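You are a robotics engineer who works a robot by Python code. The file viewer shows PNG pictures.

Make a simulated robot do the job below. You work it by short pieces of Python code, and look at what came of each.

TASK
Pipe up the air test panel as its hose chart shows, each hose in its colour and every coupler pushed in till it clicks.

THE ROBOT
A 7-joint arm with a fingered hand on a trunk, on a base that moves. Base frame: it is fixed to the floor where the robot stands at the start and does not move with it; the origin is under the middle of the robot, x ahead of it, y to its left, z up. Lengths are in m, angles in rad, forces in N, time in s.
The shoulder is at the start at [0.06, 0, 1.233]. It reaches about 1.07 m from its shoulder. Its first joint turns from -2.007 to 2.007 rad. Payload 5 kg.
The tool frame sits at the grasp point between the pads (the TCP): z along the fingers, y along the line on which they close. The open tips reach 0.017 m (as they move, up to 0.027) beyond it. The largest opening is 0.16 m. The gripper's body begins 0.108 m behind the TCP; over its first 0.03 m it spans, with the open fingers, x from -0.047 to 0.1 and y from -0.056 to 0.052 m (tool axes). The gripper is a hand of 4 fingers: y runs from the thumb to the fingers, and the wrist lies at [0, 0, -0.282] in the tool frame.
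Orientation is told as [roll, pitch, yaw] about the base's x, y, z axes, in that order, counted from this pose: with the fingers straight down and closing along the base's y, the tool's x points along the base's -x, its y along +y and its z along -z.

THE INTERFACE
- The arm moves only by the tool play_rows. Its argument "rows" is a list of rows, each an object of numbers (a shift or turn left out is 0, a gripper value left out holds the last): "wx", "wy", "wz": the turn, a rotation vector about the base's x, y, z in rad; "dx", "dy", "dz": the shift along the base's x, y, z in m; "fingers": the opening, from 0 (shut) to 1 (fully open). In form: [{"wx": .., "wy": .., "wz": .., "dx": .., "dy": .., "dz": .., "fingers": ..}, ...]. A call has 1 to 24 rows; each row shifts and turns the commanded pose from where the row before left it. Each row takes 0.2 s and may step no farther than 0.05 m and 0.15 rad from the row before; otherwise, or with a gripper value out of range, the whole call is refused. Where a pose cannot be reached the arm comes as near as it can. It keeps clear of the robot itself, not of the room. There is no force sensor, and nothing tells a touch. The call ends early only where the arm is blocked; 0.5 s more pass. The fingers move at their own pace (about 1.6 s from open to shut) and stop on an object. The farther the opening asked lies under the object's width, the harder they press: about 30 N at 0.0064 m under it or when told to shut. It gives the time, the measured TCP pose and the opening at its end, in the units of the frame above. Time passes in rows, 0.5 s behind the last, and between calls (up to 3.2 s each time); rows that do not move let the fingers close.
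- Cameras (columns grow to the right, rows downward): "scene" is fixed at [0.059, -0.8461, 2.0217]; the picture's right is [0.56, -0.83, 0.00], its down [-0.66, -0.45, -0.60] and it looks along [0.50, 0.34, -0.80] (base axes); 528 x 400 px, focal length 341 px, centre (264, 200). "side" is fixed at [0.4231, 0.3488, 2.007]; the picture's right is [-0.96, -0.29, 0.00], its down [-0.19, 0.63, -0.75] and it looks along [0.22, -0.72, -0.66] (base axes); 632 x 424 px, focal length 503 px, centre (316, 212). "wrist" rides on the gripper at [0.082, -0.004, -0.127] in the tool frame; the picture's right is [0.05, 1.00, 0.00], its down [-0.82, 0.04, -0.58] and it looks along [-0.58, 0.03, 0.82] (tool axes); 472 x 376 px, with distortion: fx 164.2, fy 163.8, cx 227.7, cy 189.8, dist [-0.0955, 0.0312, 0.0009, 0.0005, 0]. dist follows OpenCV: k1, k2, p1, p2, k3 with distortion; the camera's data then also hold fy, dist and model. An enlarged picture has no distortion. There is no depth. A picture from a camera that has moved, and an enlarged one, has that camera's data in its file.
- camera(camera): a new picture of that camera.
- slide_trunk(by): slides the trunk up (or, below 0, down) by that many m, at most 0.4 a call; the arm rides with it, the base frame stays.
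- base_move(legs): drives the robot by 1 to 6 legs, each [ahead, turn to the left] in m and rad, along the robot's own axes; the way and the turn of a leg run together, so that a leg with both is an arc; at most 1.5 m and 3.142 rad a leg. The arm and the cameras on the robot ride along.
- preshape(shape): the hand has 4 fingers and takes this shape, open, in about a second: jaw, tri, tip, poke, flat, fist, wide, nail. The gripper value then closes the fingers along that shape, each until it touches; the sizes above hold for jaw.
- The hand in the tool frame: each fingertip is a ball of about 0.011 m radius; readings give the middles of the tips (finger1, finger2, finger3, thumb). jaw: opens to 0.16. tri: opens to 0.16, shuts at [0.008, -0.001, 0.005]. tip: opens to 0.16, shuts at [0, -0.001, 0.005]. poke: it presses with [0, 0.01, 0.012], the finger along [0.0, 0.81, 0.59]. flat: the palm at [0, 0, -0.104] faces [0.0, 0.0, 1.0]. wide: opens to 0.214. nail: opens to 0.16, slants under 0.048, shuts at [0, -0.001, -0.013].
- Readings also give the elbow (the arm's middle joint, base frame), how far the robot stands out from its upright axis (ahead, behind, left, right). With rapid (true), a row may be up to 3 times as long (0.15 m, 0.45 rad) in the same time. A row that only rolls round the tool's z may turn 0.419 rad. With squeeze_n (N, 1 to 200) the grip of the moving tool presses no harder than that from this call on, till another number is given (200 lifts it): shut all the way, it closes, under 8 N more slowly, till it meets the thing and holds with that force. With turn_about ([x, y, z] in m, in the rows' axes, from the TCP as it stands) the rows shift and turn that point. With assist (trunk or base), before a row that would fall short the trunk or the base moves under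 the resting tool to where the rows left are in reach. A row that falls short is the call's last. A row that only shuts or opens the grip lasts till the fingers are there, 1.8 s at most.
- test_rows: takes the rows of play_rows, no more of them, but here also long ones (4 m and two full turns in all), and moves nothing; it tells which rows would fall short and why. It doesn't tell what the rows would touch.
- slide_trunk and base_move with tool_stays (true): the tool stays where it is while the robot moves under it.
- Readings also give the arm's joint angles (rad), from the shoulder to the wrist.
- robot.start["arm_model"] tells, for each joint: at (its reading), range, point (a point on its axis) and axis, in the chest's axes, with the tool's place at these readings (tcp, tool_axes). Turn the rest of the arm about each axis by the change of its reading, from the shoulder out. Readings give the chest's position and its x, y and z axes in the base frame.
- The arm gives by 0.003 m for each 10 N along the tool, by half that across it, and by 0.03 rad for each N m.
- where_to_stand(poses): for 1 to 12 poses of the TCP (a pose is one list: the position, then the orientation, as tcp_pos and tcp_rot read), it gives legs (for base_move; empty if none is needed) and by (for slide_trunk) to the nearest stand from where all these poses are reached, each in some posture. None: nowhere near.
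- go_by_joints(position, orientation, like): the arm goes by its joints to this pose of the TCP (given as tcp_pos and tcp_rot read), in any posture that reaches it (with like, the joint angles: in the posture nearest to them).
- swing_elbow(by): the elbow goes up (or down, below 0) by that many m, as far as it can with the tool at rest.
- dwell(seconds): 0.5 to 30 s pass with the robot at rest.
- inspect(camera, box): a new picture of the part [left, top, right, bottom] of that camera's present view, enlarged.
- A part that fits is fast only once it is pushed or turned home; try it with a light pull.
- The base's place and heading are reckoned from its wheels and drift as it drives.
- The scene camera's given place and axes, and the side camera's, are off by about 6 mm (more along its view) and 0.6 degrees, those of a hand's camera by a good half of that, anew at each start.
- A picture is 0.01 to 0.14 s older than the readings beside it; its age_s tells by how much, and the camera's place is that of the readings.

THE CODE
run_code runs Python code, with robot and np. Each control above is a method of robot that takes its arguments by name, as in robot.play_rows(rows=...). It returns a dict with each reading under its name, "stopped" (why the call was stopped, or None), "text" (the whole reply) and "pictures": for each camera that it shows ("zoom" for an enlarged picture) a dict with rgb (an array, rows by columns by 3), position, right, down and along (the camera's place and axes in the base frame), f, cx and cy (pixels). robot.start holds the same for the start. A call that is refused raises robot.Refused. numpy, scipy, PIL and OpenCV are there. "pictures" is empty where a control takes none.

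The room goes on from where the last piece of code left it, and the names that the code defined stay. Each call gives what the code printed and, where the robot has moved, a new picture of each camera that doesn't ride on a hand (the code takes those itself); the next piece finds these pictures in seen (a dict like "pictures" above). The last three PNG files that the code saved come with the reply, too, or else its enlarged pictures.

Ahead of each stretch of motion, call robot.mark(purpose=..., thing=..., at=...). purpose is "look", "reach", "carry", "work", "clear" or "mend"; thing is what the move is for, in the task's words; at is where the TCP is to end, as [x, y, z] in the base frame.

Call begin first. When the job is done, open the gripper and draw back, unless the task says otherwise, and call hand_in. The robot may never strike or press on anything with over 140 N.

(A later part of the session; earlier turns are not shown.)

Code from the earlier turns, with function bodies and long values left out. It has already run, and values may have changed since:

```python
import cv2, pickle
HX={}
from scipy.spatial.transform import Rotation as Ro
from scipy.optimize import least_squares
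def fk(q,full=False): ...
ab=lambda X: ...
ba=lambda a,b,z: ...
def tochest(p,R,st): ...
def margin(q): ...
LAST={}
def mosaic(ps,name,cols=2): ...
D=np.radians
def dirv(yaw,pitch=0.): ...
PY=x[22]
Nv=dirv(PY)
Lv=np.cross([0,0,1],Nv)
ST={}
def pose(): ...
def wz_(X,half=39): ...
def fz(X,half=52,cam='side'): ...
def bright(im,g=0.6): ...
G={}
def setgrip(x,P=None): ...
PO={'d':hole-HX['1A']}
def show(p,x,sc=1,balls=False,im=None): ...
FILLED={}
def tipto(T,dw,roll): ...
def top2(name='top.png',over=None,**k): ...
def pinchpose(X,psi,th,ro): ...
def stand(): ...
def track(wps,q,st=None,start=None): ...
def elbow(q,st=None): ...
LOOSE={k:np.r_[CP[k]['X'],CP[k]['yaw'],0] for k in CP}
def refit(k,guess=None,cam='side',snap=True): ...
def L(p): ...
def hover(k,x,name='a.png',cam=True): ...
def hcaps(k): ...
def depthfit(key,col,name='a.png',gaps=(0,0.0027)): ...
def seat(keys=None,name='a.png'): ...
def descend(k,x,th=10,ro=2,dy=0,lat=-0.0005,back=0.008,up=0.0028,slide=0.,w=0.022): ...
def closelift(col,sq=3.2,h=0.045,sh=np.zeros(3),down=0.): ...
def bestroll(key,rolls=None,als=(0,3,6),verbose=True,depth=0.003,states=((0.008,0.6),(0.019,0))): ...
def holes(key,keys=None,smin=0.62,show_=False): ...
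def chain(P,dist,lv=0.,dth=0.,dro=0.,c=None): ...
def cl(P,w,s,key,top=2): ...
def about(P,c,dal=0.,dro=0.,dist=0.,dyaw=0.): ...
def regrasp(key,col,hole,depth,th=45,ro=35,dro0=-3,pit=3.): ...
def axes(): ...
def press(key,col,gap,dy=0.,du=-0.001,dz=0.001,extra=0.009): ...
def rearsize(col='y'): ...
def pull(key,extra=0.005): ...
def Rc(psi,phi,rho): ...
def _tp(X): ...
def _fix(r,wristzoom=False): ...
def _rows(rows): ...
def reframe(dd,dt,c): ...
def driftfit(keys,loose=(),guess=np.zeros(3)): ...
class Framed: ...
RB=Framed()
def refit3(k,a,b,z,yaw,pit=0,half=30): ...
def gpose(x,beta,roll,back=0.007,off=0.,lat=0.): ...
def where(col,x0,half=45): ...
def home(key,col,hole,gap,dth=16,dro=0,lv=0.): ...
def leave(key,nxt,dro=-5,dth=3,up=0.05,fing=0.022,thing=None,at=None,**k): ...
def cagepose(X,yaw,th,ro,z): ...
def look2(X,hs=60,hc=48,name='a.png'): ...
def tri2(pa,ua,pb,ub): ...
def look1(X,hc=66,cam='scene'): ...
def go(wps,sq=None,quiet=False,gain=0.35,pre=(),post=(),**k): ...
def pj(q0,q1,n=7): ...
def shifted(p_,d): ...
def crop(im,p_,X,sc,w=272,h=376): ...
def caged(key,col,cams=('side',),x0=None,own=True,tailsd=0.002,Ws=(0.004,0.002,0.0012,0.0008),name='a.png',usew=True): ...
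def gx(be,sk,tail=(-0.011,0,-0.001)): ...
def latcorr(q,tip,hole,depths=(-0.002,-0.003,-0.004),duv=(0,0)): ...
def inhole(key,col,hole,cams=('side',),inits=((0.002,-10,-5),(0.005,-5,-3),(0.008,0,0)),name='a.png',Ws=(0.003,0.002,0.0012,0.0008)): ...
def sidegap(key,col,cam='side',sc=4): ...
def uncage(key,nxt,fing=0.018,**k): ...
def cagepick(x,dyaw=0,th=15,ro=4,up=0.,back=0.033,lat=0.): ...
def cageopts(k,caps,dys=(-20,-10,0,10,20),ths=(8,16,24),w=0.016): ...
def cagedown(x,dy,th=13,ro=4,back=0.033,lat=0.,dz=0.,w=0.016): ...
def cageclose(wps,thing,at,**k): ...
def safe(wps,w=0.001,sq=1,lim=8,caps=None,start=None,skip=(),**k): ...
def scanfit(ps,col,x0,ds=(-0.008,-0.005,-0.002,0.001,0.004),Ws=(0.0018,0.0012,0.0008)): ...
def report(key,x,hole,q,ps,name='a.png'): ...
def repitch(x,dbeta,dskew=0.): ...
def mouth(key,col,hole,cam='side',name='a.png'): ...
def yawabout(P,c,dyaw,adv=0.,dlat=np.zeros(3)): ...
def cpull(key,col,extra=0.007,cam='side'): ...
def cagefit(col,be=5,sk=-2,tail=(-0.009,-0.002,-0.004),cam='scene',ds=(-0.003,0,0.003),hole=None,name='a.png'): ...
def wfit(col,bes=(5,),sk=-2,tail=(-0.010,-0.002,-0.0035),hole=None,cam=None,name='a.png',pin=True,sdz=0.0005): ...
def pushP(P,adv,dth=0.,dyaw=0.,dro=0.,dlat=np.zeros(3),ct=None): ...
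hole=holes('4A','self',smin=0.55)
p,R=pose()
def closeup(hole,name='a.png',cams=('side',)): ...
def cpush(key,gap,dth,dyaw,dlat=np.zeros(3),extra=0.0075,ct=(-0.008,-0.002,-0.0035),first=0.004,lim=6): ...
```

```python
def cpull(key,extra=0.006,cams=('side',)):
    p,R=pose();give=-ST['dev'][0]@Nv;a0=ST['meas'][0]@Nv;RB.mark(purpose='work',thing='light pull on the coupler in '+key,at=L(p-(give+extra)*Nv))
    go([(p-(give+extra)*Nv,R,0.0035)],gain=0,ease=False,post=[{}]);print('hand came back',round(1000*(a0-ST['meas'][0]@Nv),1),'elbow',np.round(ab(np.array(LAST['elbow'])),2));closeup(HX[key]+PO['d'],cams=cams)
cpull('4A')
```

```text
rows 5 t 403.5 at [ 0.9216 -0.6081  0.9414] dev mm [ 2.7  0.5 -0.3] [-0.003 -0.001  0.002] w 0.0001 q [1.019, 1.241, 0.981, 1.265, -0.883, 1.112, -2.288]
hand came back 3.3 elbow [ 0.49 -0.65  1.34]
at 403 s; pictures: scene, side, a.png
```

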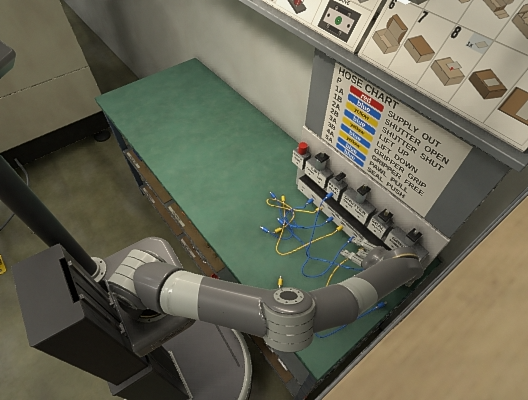

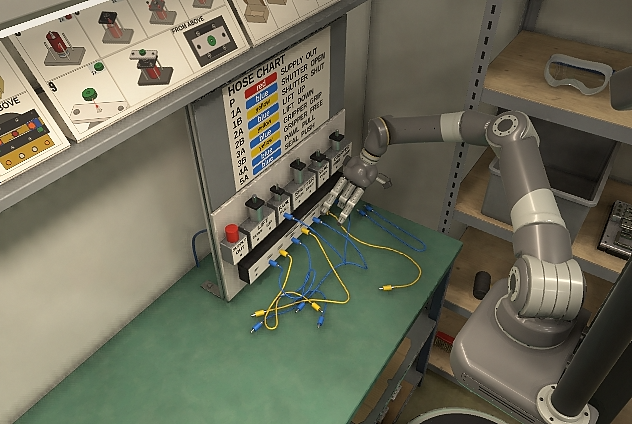

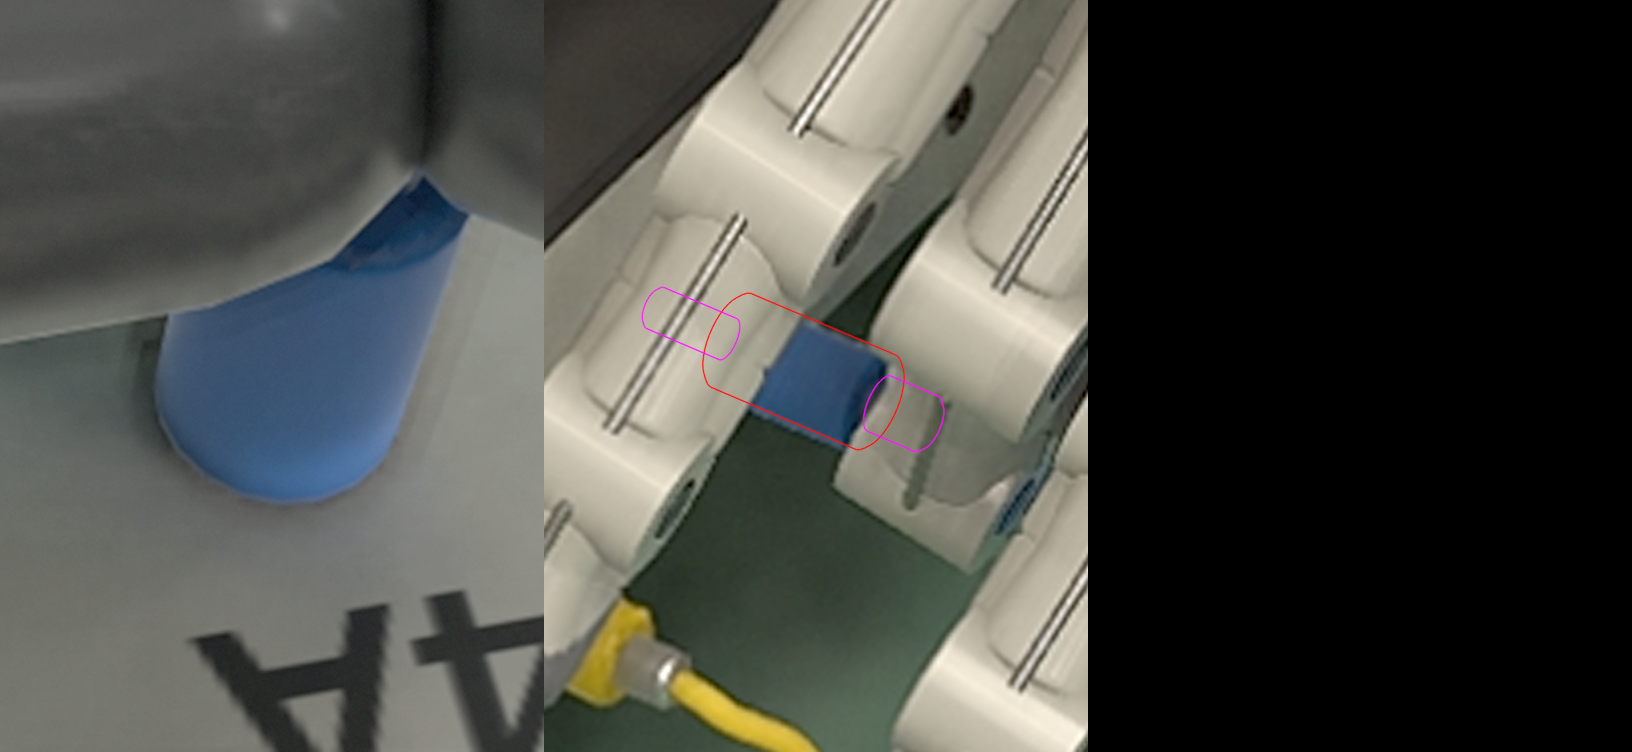

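```python
FILLED['4A']='b'
def family(P,seed,q3s):
    out=[];q=np.array(seed,float);p,R=tochest(*P,stand())
    for q3 in q3s:
        f=lambda y:np.r_[fk(y)[0]-p,0.3*Ro.from_matrix(fk(y)[1]@R.T).as_rotvec(),y[2]-q3]
        s=least_squares(f,q);q=s.x;print(np.round(q,2),round(s.cost,6),'margin',round(margin(q),2),'elbow',np.round(elbow(q),2))
p,R=pose();P5=(p+0.008*Nv-0.06*Lv,R)
family(P5,LAST['joint angles'],(1.0,0.8,0.6,0.4,0.2,0))
ims=[refit('B5a'),refit('B5b')]
x=LOOSE['B5b'].copy();x[:3]+=PO['d'];Pe=cagepick(x,0,12,4,back=0.030)
family(Pe,[0.7,1.0,0.3,1.3,-0.2,0.8,-1.7],(0.6,0.3,0,-0.3))
top2()
```

```text
[ 1.    1.33  1.    1.03 -0.95  1.29 -2.46] 0.0 margin 0.54 elbow [ 0.5  -0.65  1.3 ]
[ 0.93  1.24  0.8   1.03 -0.69  1.23 -2.54] 0.0 margin 0.46 elbow [ 0.51 -0.63  1.33]
[ 0.85  1.18  0.6   1.03 -0.46  1.2  -2.64] 0.0 margin 0.36 elbow [ 0.53 -0.61  1.35]
[ 0.76  1.14  0.4   1.03 -0.24  1.2  -2.75] 0.0 margin 0.25 elbow [ 0.54 -0.59  1.36]
[ 0.67  1.11  0.2   1.03 -0.03  1.22 -2.86] 0.0 margin 0.14 elbow [ 0.56 -0.57  1.37]
[ 0.57  1.1  -0.    1.03  0.16  1.27 -2.96] 0.0 margin 0.04 elbow [ 0.58 -0.55  1.37]
B5a side [ 0.8938 -0.6858] -10.9 78 0.25
B5b side [ 0.8866 -0.7188] -11.8 78 0.3
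[ 0.94  1.12  0.6   1.38 -0.82  0.76 -1.84] 0.0 margin 1.01 elbow [ 0.5  -0.63  1.37]
[ 0.76  1.04  0.3   1.38 -0.35  0.68 -2.1 ] 0.0 margin 0.9 elbow [ 0.53 -0.58  1.39]
[ 0.57  1.02 -0.    1.38  0.09  0.69 -2.4 ] 0.0 margin 0.6 elbow [ 0.57 -0.54  1.4 ]
[ 0.37  1.04 -0.3   1.38  0.47  0.78 -2.67] 0.0 margin 0.33 elbow [ 0.6  -0.49  1.39]
at 403 s; pictures: top.png
```

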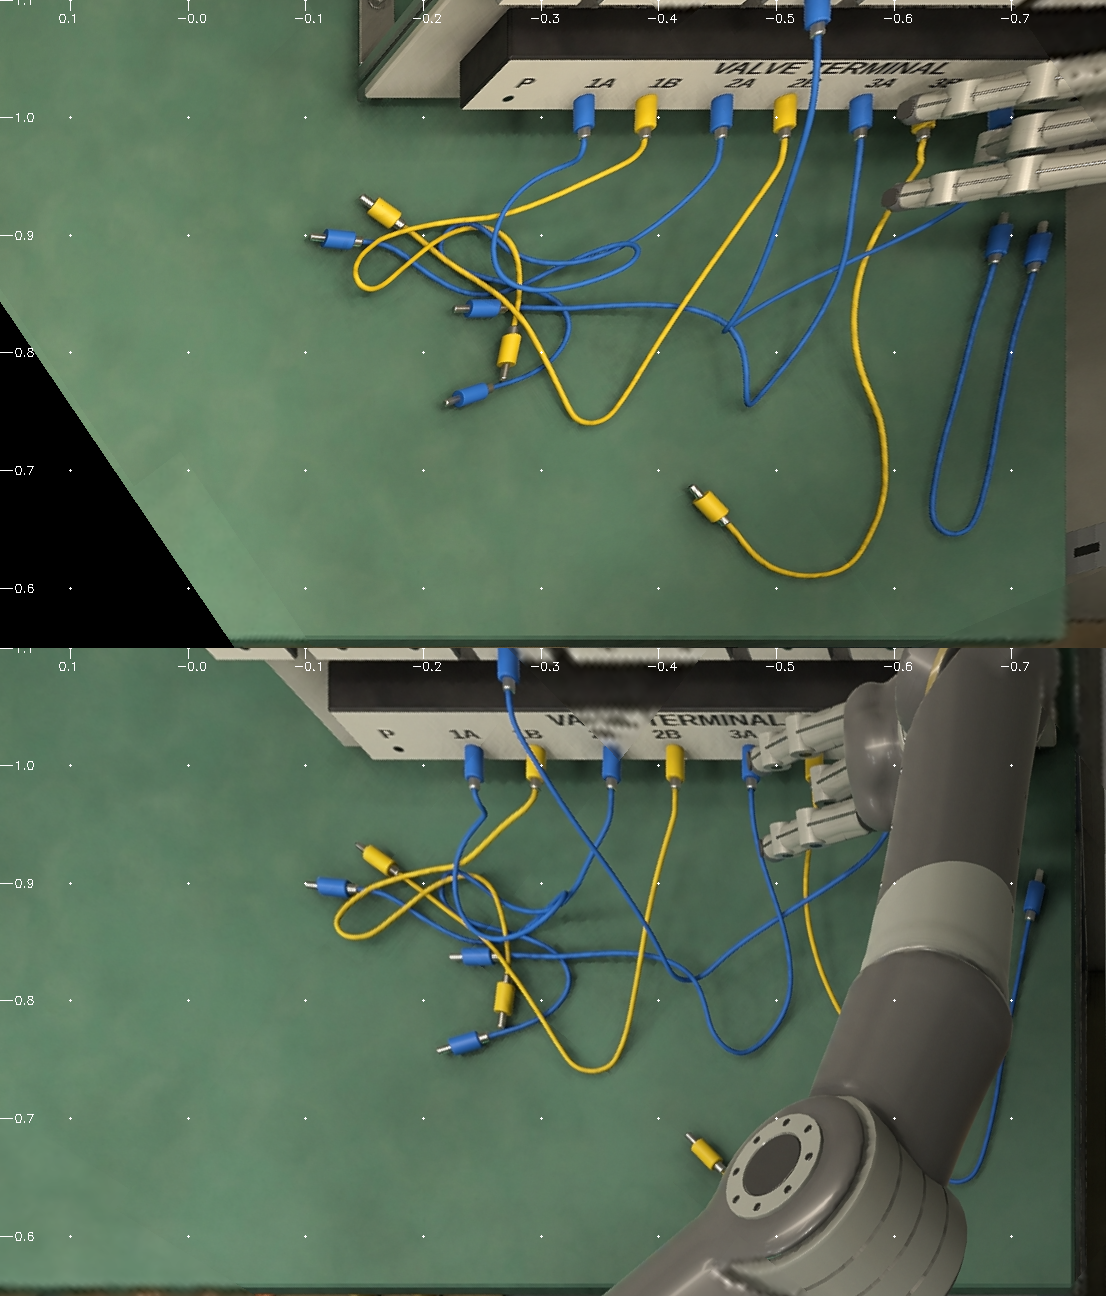

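```python
Ph=cagepick(x,0,12,4,up=0.10,back=0.030)
W=[pinchpose(ba(0.88,-0.64,0.99),3,16,14),Ph];t=track(W,np.array(LAST['joint angles']),start=pose());print(t,elbow(t[0]))
uncage('4A',W,fing=0.016,vmax=0.03);print('elbow',np.round(ab(np.array(LAST['elbow'])),2))
seat(['4A'],'c.png');look2(ba(0.86,-0.64,0.9),52,44)
```

```text
(array([ 1.0517,  1.0169,  0.7946,  1.4148, -0.9535,  0.9679, -1.8439]), np.float64(0.0), np.float64(0.79), np.float64(0.08)) [ 0.4588 -0.6283  1.4112]
clear 18 [(25.0, 0, 'palm', 'gripper'), (30.5, 0, 'thumb', 'terminal'), (36.2, 0, 'finger', '3B'), (38.5, 1, 'front', 'seal')]
8 rows: every row is in reach
rows 10 t 406.0 at [ 0.8629 -0.712   0.9608] dev mm [ 0.7 -1.  -1.2] [ 0.    -0.002 -0.003] w 0.0167 q [1.047, 1.014, 0.785, 1.421, -0.942, 0.956, -1.843]
elbow [ 0.46 -0.63  1.41]
4A [(0.1, 111, 0.43), (0.0, 32, 0.34), (-0.4, 78, 0.55)]
at 406 s; pictures: scene, side, c.png, a.png, b.png
```

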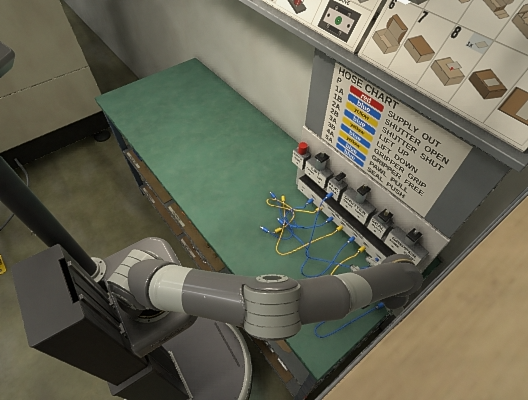

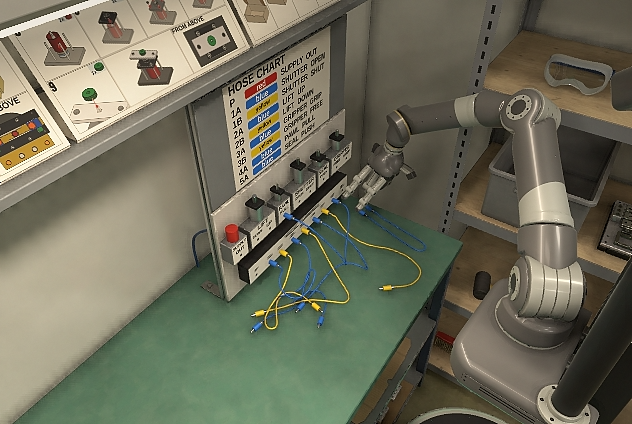

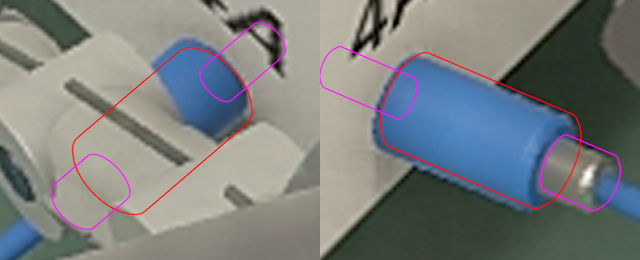

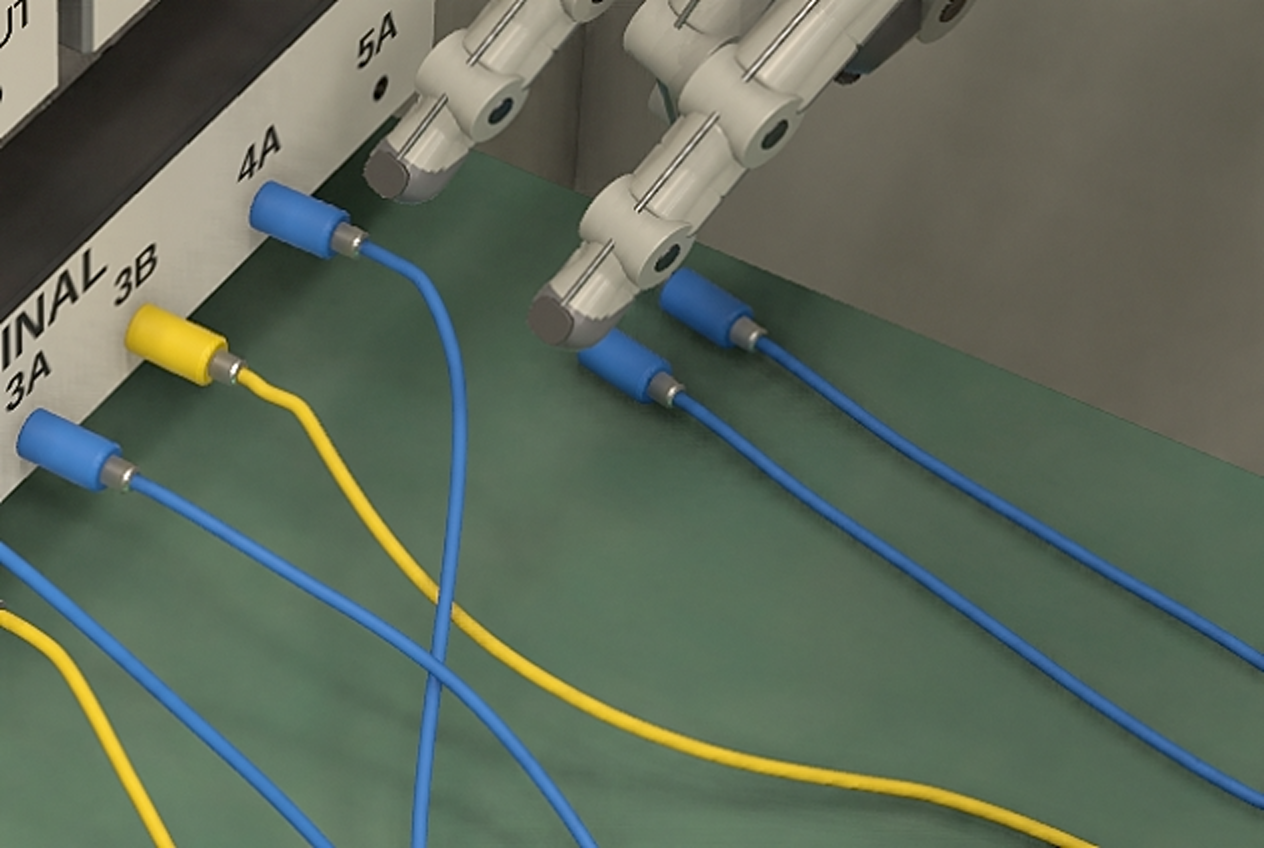

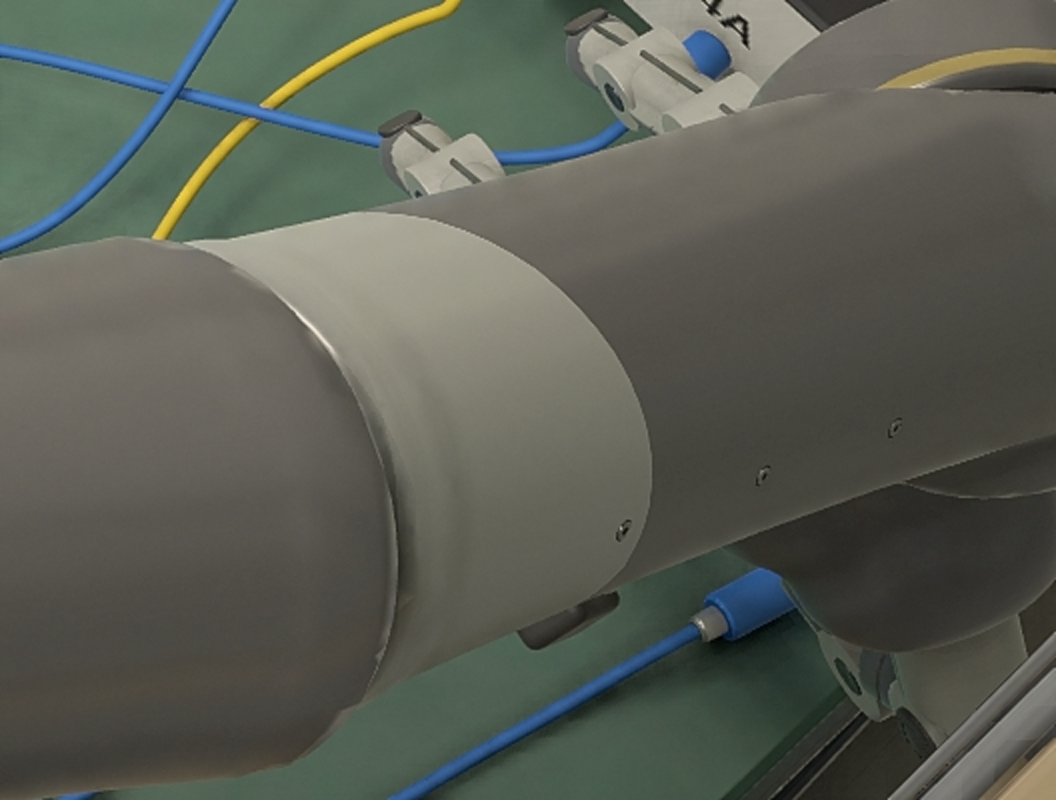

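```python
RB.mark(purpose='reach',thing='blue hose for 5A',at=L(cagepick(x,18,12,4,back=0.030)[0]))
W=[cagepick(x,18,12,4,0.085,0.030),cagepick(x,18,12,4,0.045,0.030)+(0.02,)]
if safe(W+[cagepick(x,18,12,4,0.0,0.030)],w=0.016,sq=0,skip=('thumb','finger','rear','front')):
    go(W,vmax=0.025,fing=0.016,post=[{}]);print('elbow',np.round(ab(np.array(LAST['elbow'])),2))
    x,im=hover('B5b',x);q=wz_(x[:3]+0.04*Lv,100);mosaic([im,bright(q['rgb'],.6)],'a.png',2)
```

```text
clear 19 [(38.3, 0, 'front', '4A'), (49.0, 0, 'front', 'terminal'), (51.4, 0, 'front', '3B'), (79.2, 8, 'palm', 'gripper')]
track [ 1.04  1.23  0.78  1.32 -1.    0.93 -2.18] (np.float64(0.0), np.float64(0.79), np.float64(0.12))
7 rows: every row is in reach
rows 7 t 407.7 at [ 0.8616 -0.7108  0.906 ] dev mm [-0.5 -0.5 -0.7] [-0.    -0.001  0.002] w 0.0167 q [1.063, 1.161, 0.822, 1.349, -1.009, 0.986, -2.189]
elbow [ 0.47 -0.65  1.36]
hover fit [ 0.8886 -0.7189  0.8688] -12.8 46 0.49 shift [ 0.   1.1 -0.6]
at 408 s; pictures: scene, side, a.png
```

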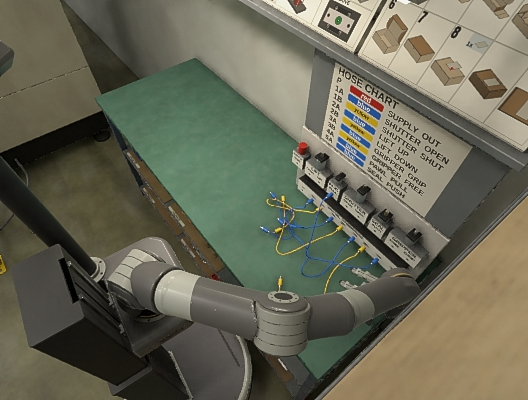

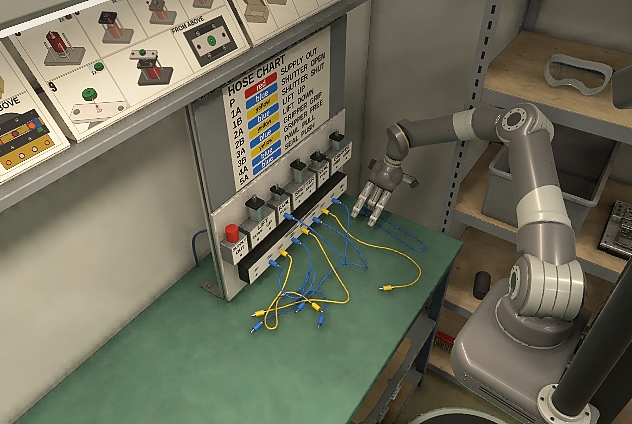

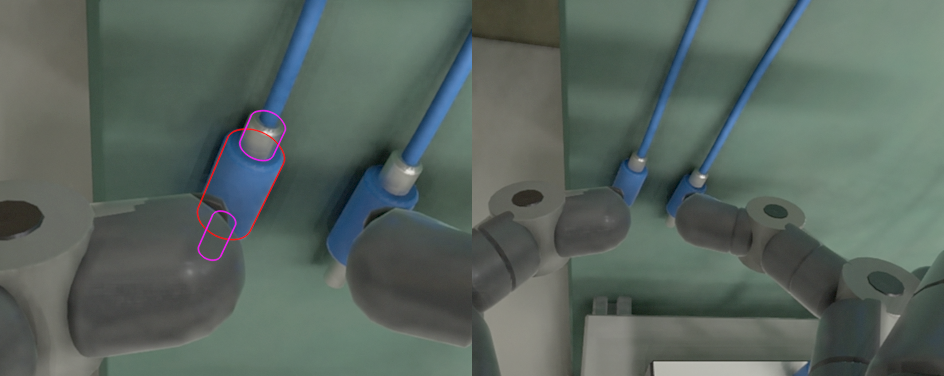

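```python
cagedown(x,18,12,4,back=0.031)
```

```text
rows 7 t 409.2 at [ 0.861  -0.7089  0.8613] dev mm [-0.7 -0.1  0.3] [-0.     0.002  0.002] w 0.017 q [1.04, 1.22, 0.784, 1.34, -1.018, 0.913, -2.14]
[[0.0001, 0.0189, -0.0122], [-0.0006, -0.0212, -0.0142]]
at 409 s; pictures: scene, side, a.png
```

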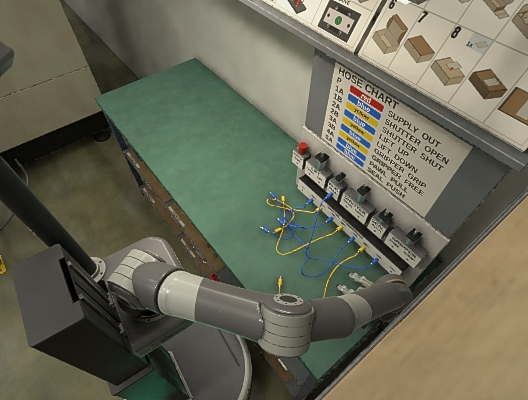

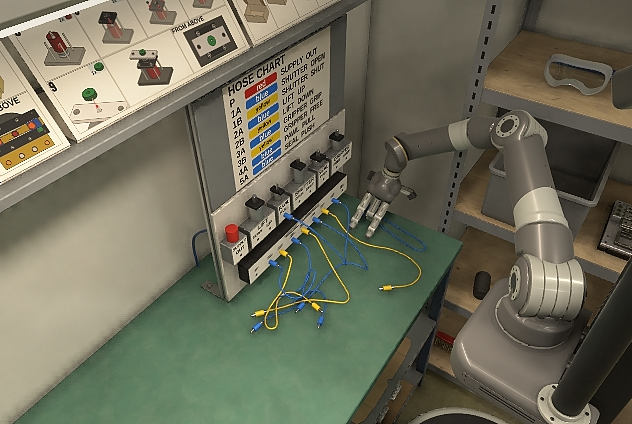

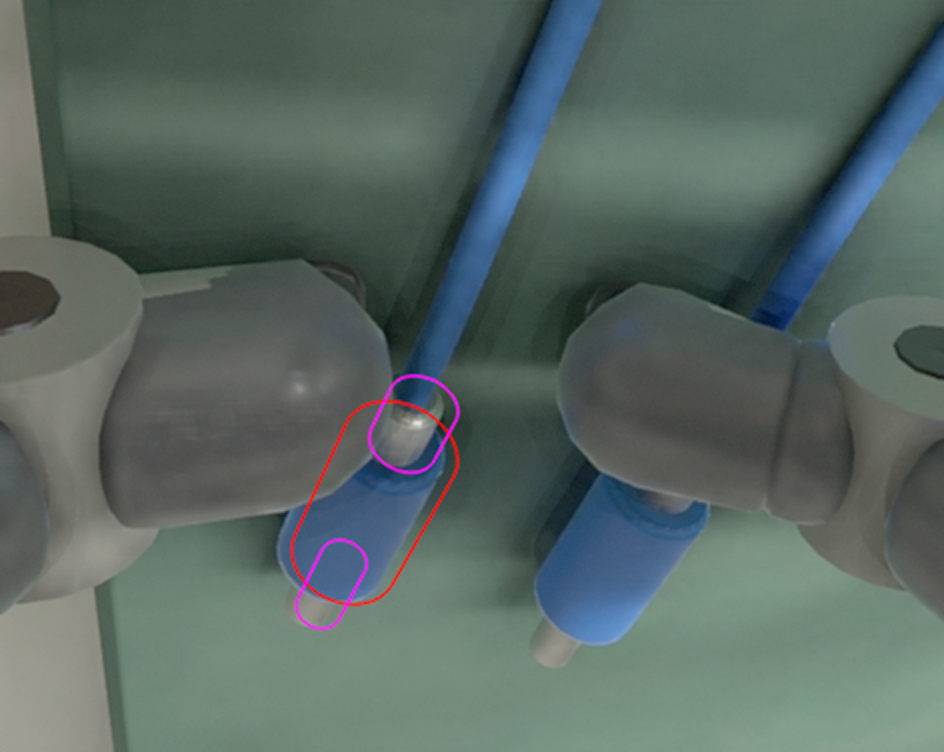

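```python
def nominal(be=9,sk=-3,tail=(-0.011,-0.002,-0.003)):
    G['d']=np.array([-np.cos(D(be))*np.cos(D(sk)),np.sin(D(sk)),np.sin(D(be))*np.cos(D(sk))]);G['c']=np.array(tail)+0.02*G['d']
nominal();p,R=pose()
W=[(p+[0,0,0.014],R,0.007),pinchpose(ba(0.858,-0.708,0.93),5,12,12)+(0.018,),pinchpose(ba(0.865,-0.69,0.965),3,12,18),tipto(HX['5A']+PO['d']-0.018*Nv,dirv(PY,D(2.5)),D(18))+(0.012,)]
if safe(W,vmax=0.025,skip=('thumb','finger','rear','front')):
    cageclose(W,'blue hose to socket 5A',W[-1][0],vmax=0.025,post=[{}]);print('elbow',np.round(ab(np.array(LAST['elbow'])),2))
    hole=holes('5A','self');x,tip=wfit('b',(4,9,14,19),hole=hole,cam=('side',),tail=(-0.011,-0.002,-0.003),sdz=0.0002)
```

```text
clear 17 [(24.7, 16, 'front', '3B'), (33.7, 16, 'front', '4A'), (38.8, 16, 'front', 'terminal'), (75.7, 6, 'wrist', 'rack')]
track [ 1.02  1.25  0.92  1.14 -0.9   1.26 -2.34] (np.float64(0.0), np.float64(0.65), np.float64(0.13))
11 rows: every row is in reach
rows 12 t 413.4 at [ 0.8958 -0.6685  0.9406] dev mm [-0.8 -0.5  1.4] [0.002 0.001 0.002] w 0.0 q [1.023, 1.237, 0.913, 1.152, -0.888, 1.253, -2.342]
[[0.0294, 0.0949, 0.0051], [-0.0004, 0.0062, -0.0112], [-0.0304, 0.0954, 0.0049], [0.0, -0.0127, -0.013]]
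elbow [ 0.48 -0.65  1.34]
holes [('SHUT', 0.99), ('5A', 0.99)] err 0.03 off [ 1.6  0.3 -3.2]
4 -> 10.3 {'s': (35, 0.4), 'p': (12, 2.1), 't': (4, 7.3)}
9 -> 14.2 {'s': (40, 0.7), 'p': (25, 0.2), 't': (3, 3.2)}
14 -> 14.3 {'s': (39, 0.5), 'p': (24, 0.3), 't': (7, 1.7)}
19 -> 14.3 {'s': (40, 0.4), 'p': (23, 0.2), 't': (5, 0.9)}
tail [-11.3  -2.5  -3.2] beta 14.2 skew -4.8 | yaw -0.1 pitch -3.1 tip from hole [-17.6  -2.3  -2. ]
at 413 s; pictures: scene, side, a.png
```

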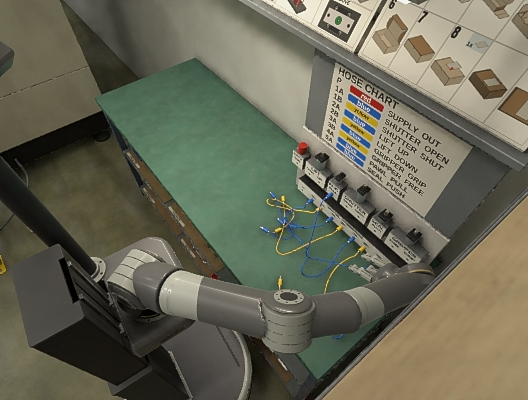

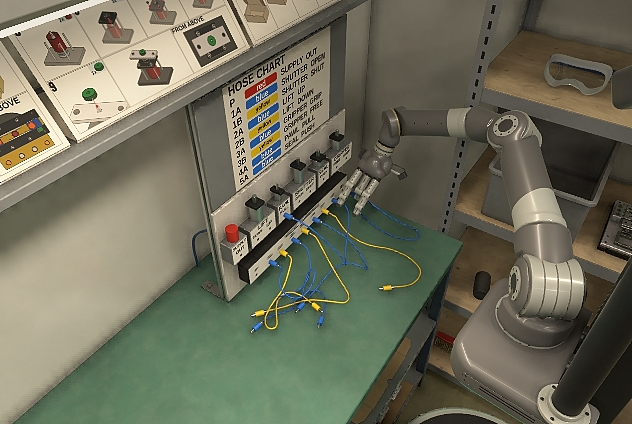

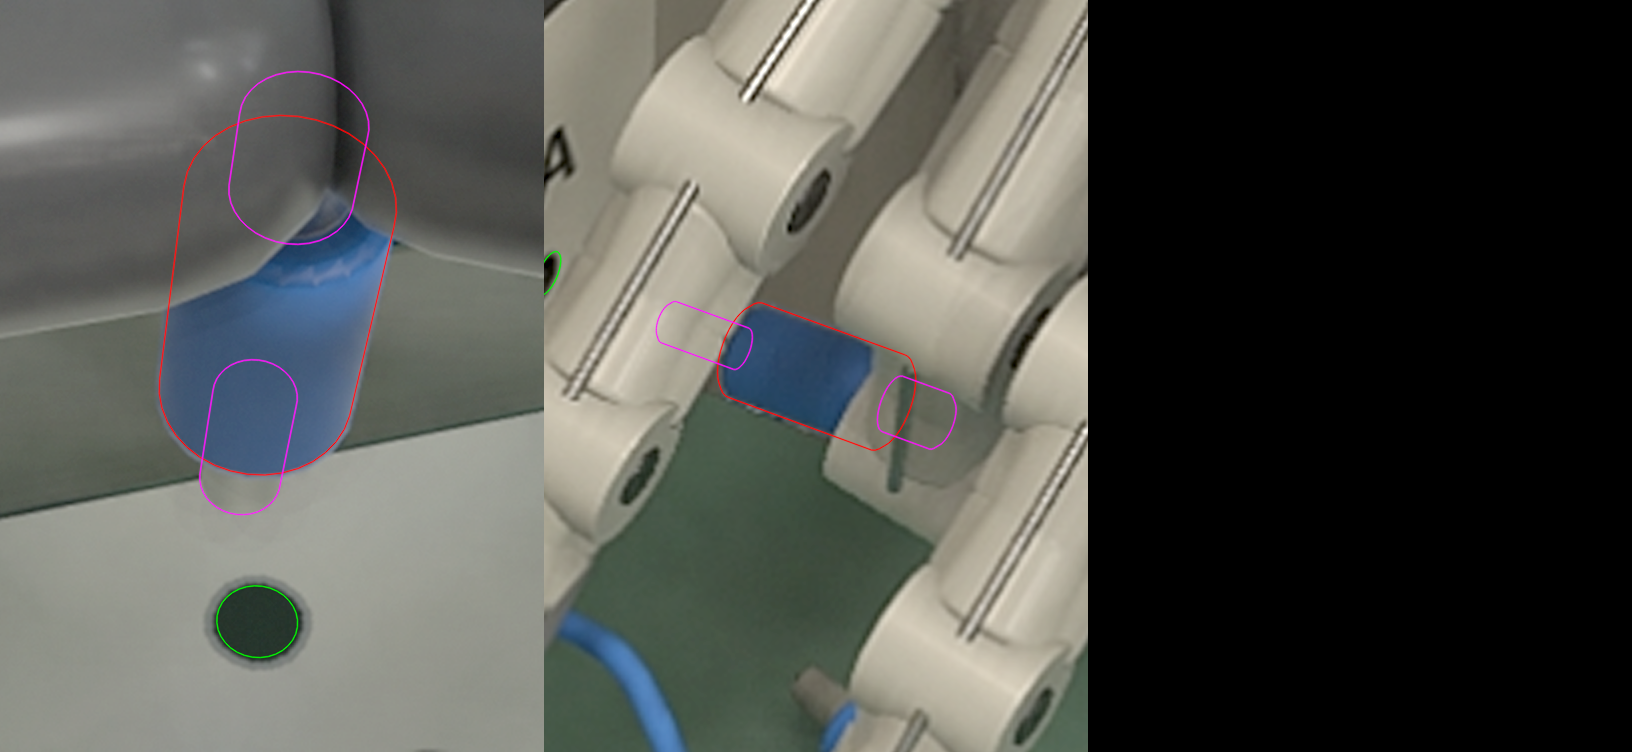

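```python
def caim(key,col,hole,ro,depth=-0.003,pit=0.7,cam=('side',),smin=0.55):
    P=tipto(hole+depth*Nv,dirv(PY,D(pit)),D(ro));print(cl(P,0.001,1,key,2));RB.mark(purpose='work',thing='coupler into socket '+key,at=L(P[0]+(0.012-depth)*Nv))
    go([(P[0]-0.003*Nv,P[1],0.005),P+(0.003,)],gain=0,ease=False,wmax=0.05,post=[{}])
    be=np.degrees(np.arctan2(G['d'][2],-G['d'][0]));sk=np.degrees(np.arcsin(G['d'][1]));tl=G['c']-0.02*G['d']
    hole=holes(key,'self',smin=smin);x,tip=wfit(col,(be,),sk,tuple(tl),hole=hole,cam=cam,sdz=0.0002);return x,hole,tip
setgrip(x);x,hole,tip=caim('5A','b',hole,18)
```

```text
[(21.5, 'front', '3B'), (26.2, 'front', 'terminal')]
rows 5 t 414.5 at [ 0.9106 -0.6662  0.9391] dev mm [ 0.2  0.4 -0.4] [-0.002  0.     0.001] w 0.0 q [1.038, 1.257, 0.941, 1.166, -0.871, 1.176, -2.335]
holes [('SHUT', 0.98), ('5A', 0.65)] err 0.02 off [ 1.  -0.2 -1.6]
14.24971952237409 -> 13.6 {'s': (36, 0.3), 'p': (27, 0.2), 't': (7, 2.1)}
tail [-10.8  -2.7  -3.2] beta 13.6 skew -4.3 | yaw 0.3 pitch 1.5 tip from hole [-2.8  0.6 -1.2]
at 415 s; pictures: scene, side, a.png
```

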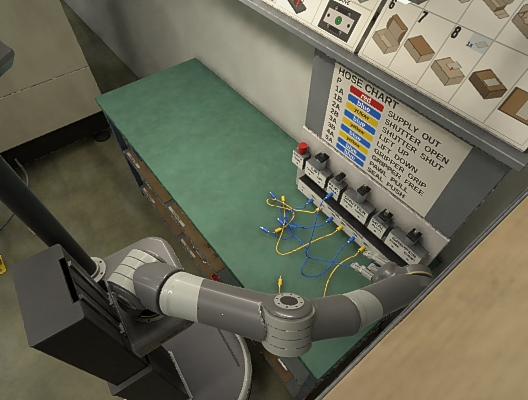

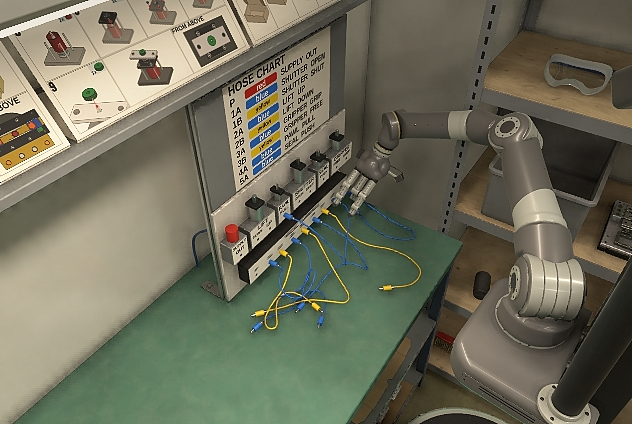

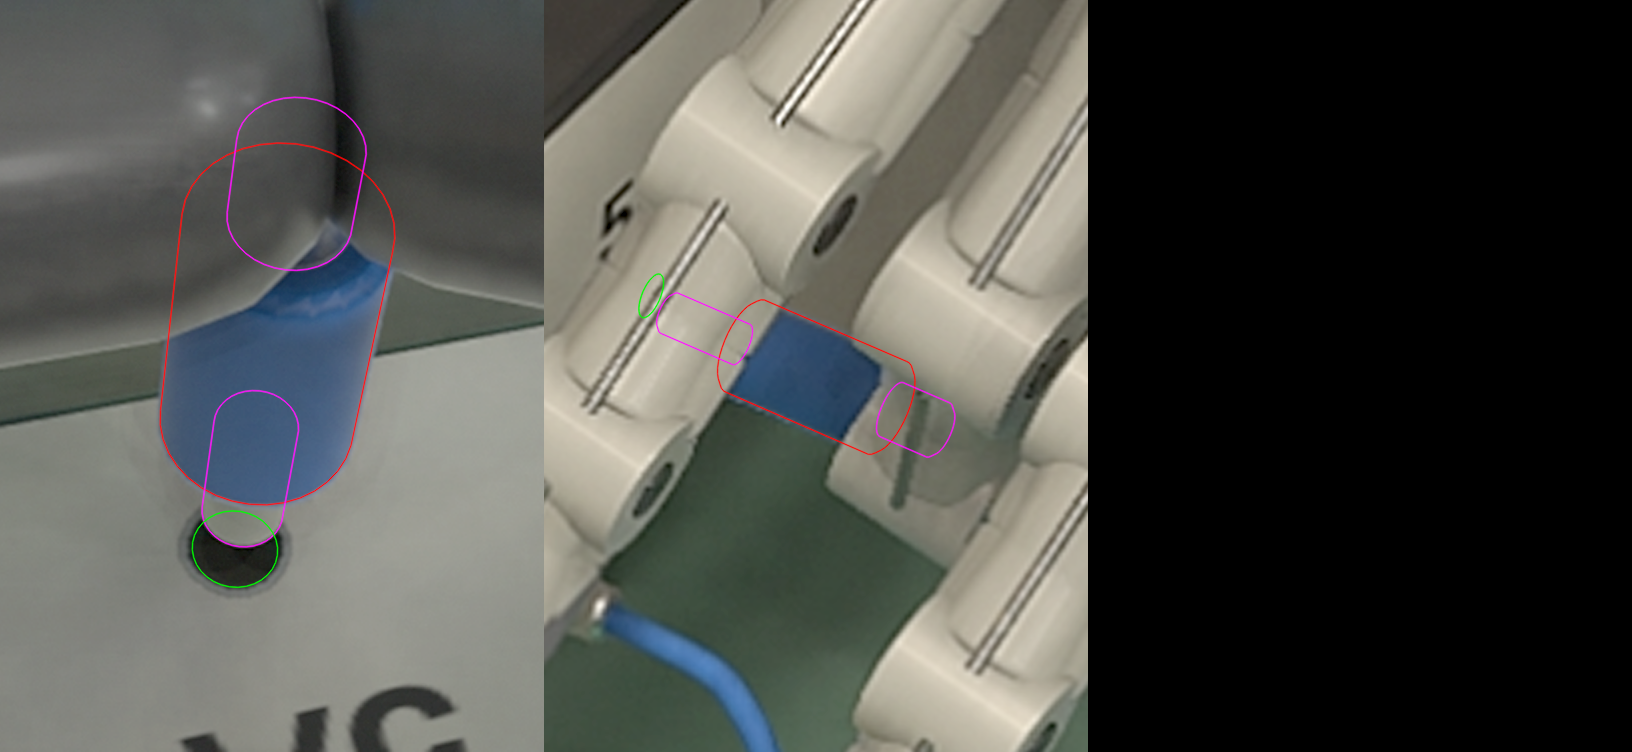

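```python
def center(hole,tip,depth=0.0013,cams=('side',),bias=(0,0)):
    e=ab(hole-tip)+np.array([0,*bias]);p,R=pose()
    go([(p+ba(max(e[0]-0.002,0),e[1],e[2]),R,0.0015),(p+ba(e[0]+depth,e[1],e[2]),R,0.002)],gain=0,ease=False,post=[{}]);closeup(hole,cams=cams)
setgrip(x);center(hole,tip)
```

```text
rows 4 t 415.4 at [ 0.9147 -0.6668  0.9403] dev mm [ 1.1  0.6 -0.5] [-0.002  0.     0.001] w 0.0 q [1.026, 1.262, 0.937, 1.145, -0.871, 1.187, -2.34]
at 415 s; pictures: scene, side, a.png
```

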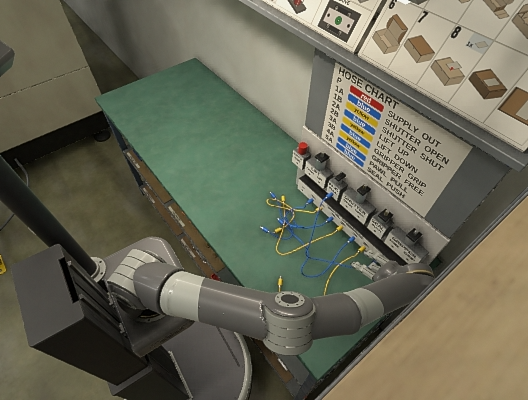

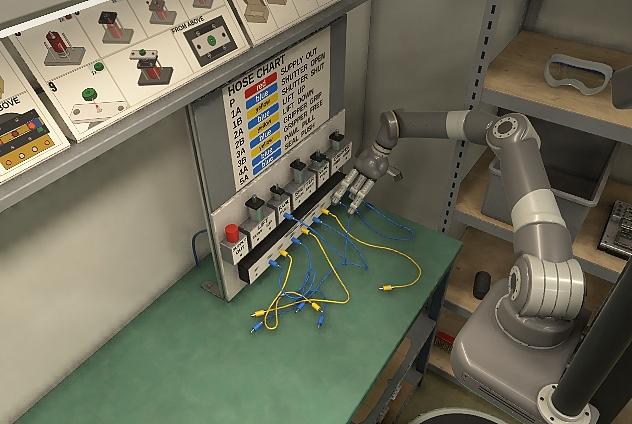

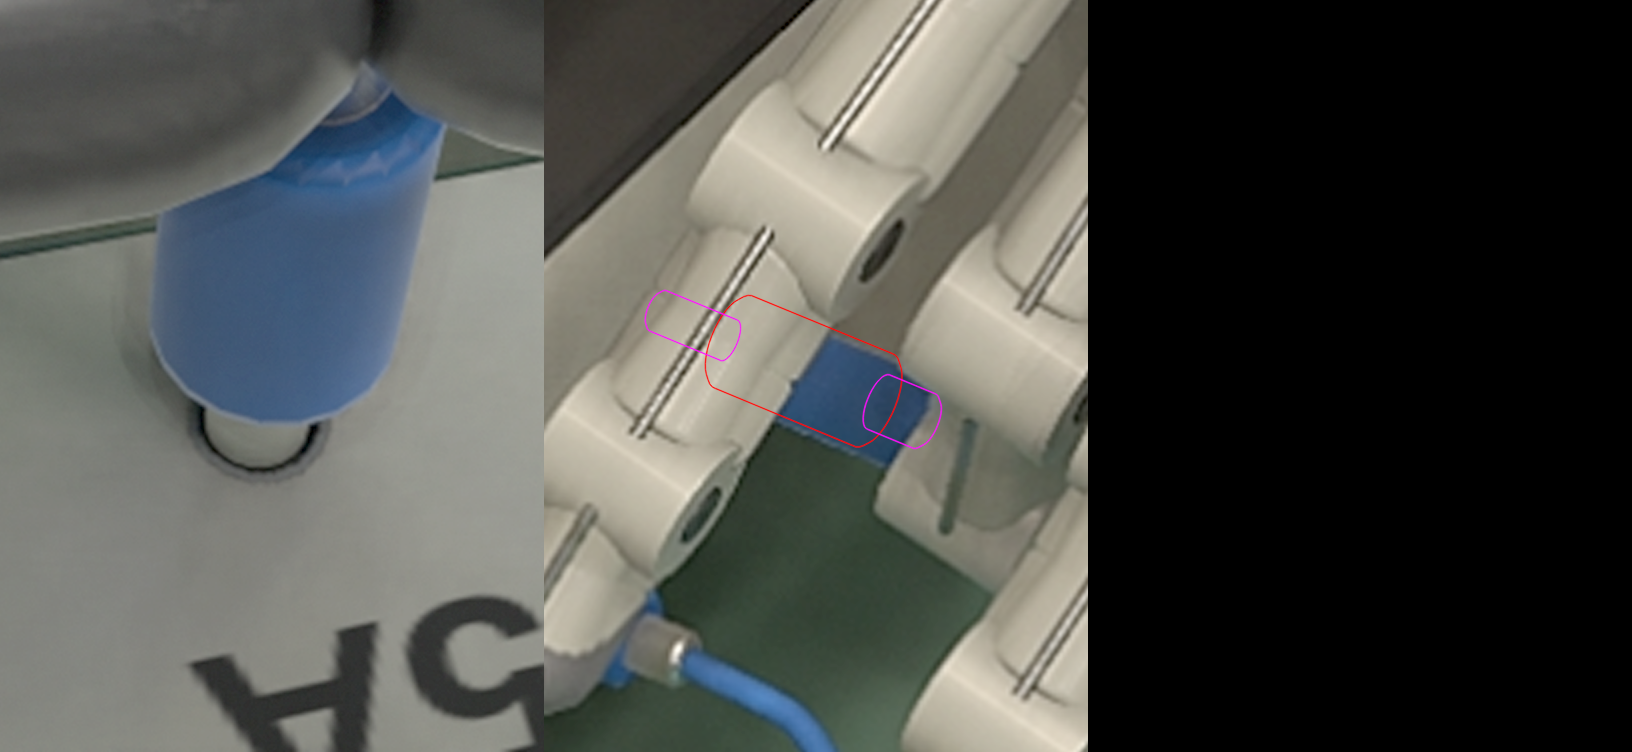

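```python
cpush('5A',0.011,2,4,ba(0,0,0.0008))
```

```text
[[(19.1, 'front', 'terminal'), (20.6, 'front', '3B')], [(19.2, 'front', 'terminal'), (21.1, 'front', '3B')], [(14.2, 'front', 'terminal'), (17.1, 'palm', 'gripper')]]
rows 9 t 417.7 at [ 0.9332 -0.6672  0.9408] dev mm [-2.8  0.3 -0.1] [ 0.003  0.001 -0.002] w 0.0 q [0.995, 1.302, 0.949, 1.059, -0.871, 1.234, -2.442]
[[0.0298, 0.1027, -0.0001], [-0.0004, 0.0062, -0.0112], [-0.0301, 0.1026, -0.0004], [0.0, -0.0127, -0.013]]
at 418 s; pictures: scene, side, a.png
```

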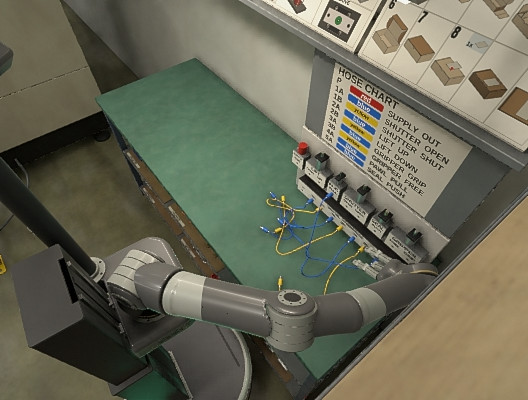

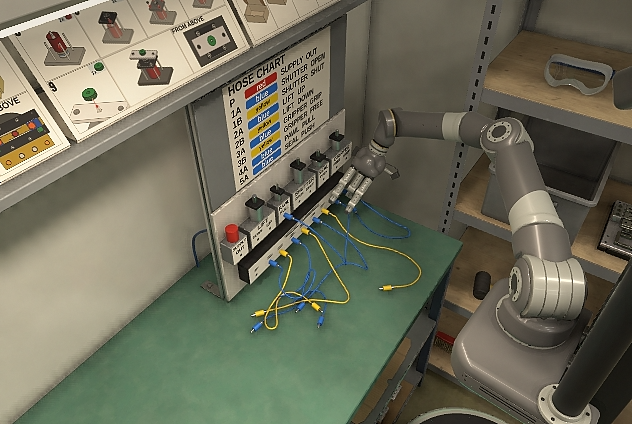

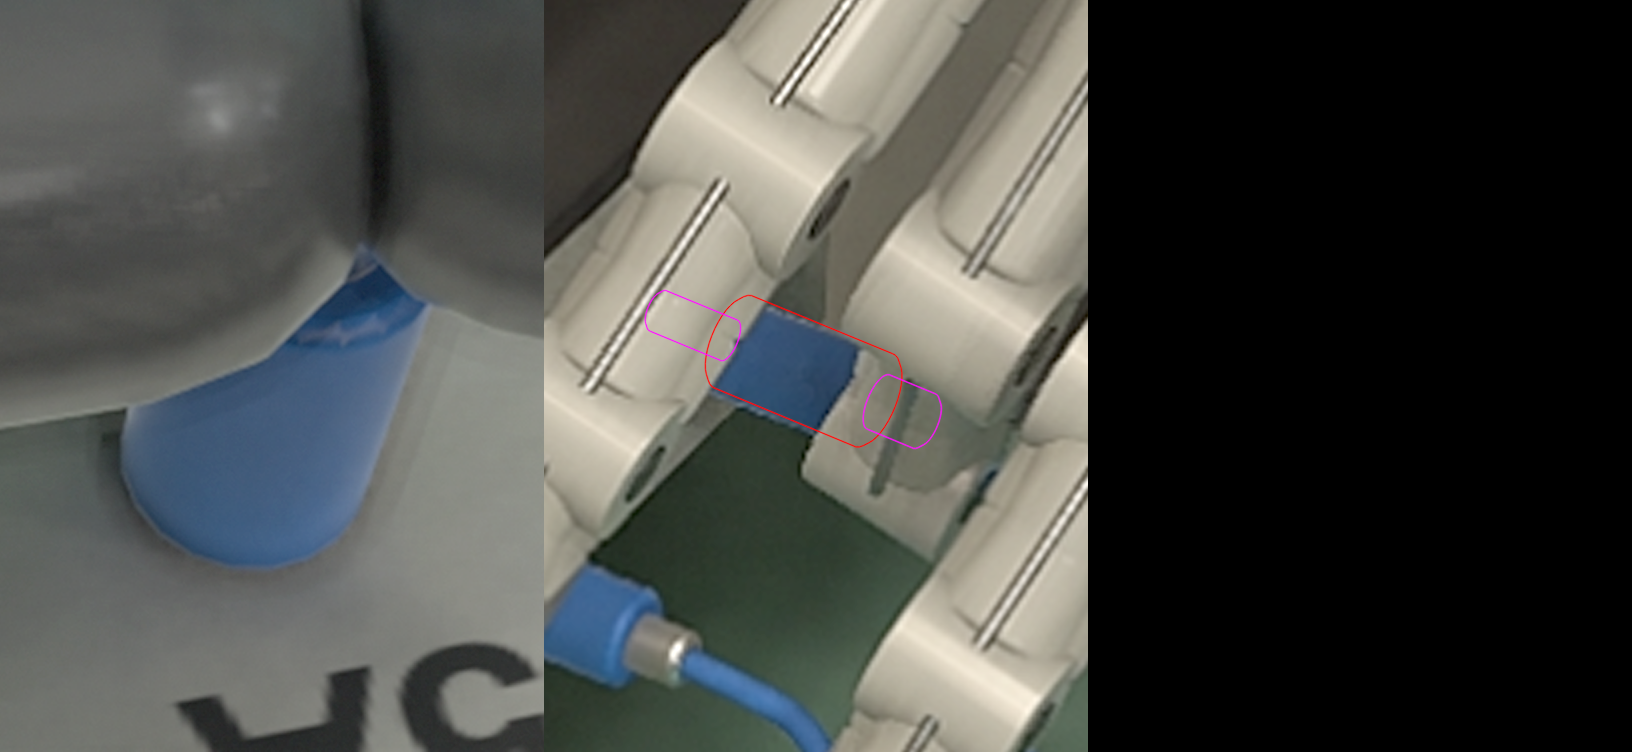

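```python
cpull('5A',0.007)
```

```text
rows 4 t 418.9 at [ 0.9235 -0.6672  0.9408] dev mm [ 2.8  1.3 -0.4] [ 0.    -0.004 -0.001] w 0.0 q [1.012, 1.292, 0.953, 1.093, -0.866, 1.215, -2.435]
hand came back 4.2 elbow [ 0.49 -0.65  1.32]
at 419 s; pictures: scene, side, a.png
```

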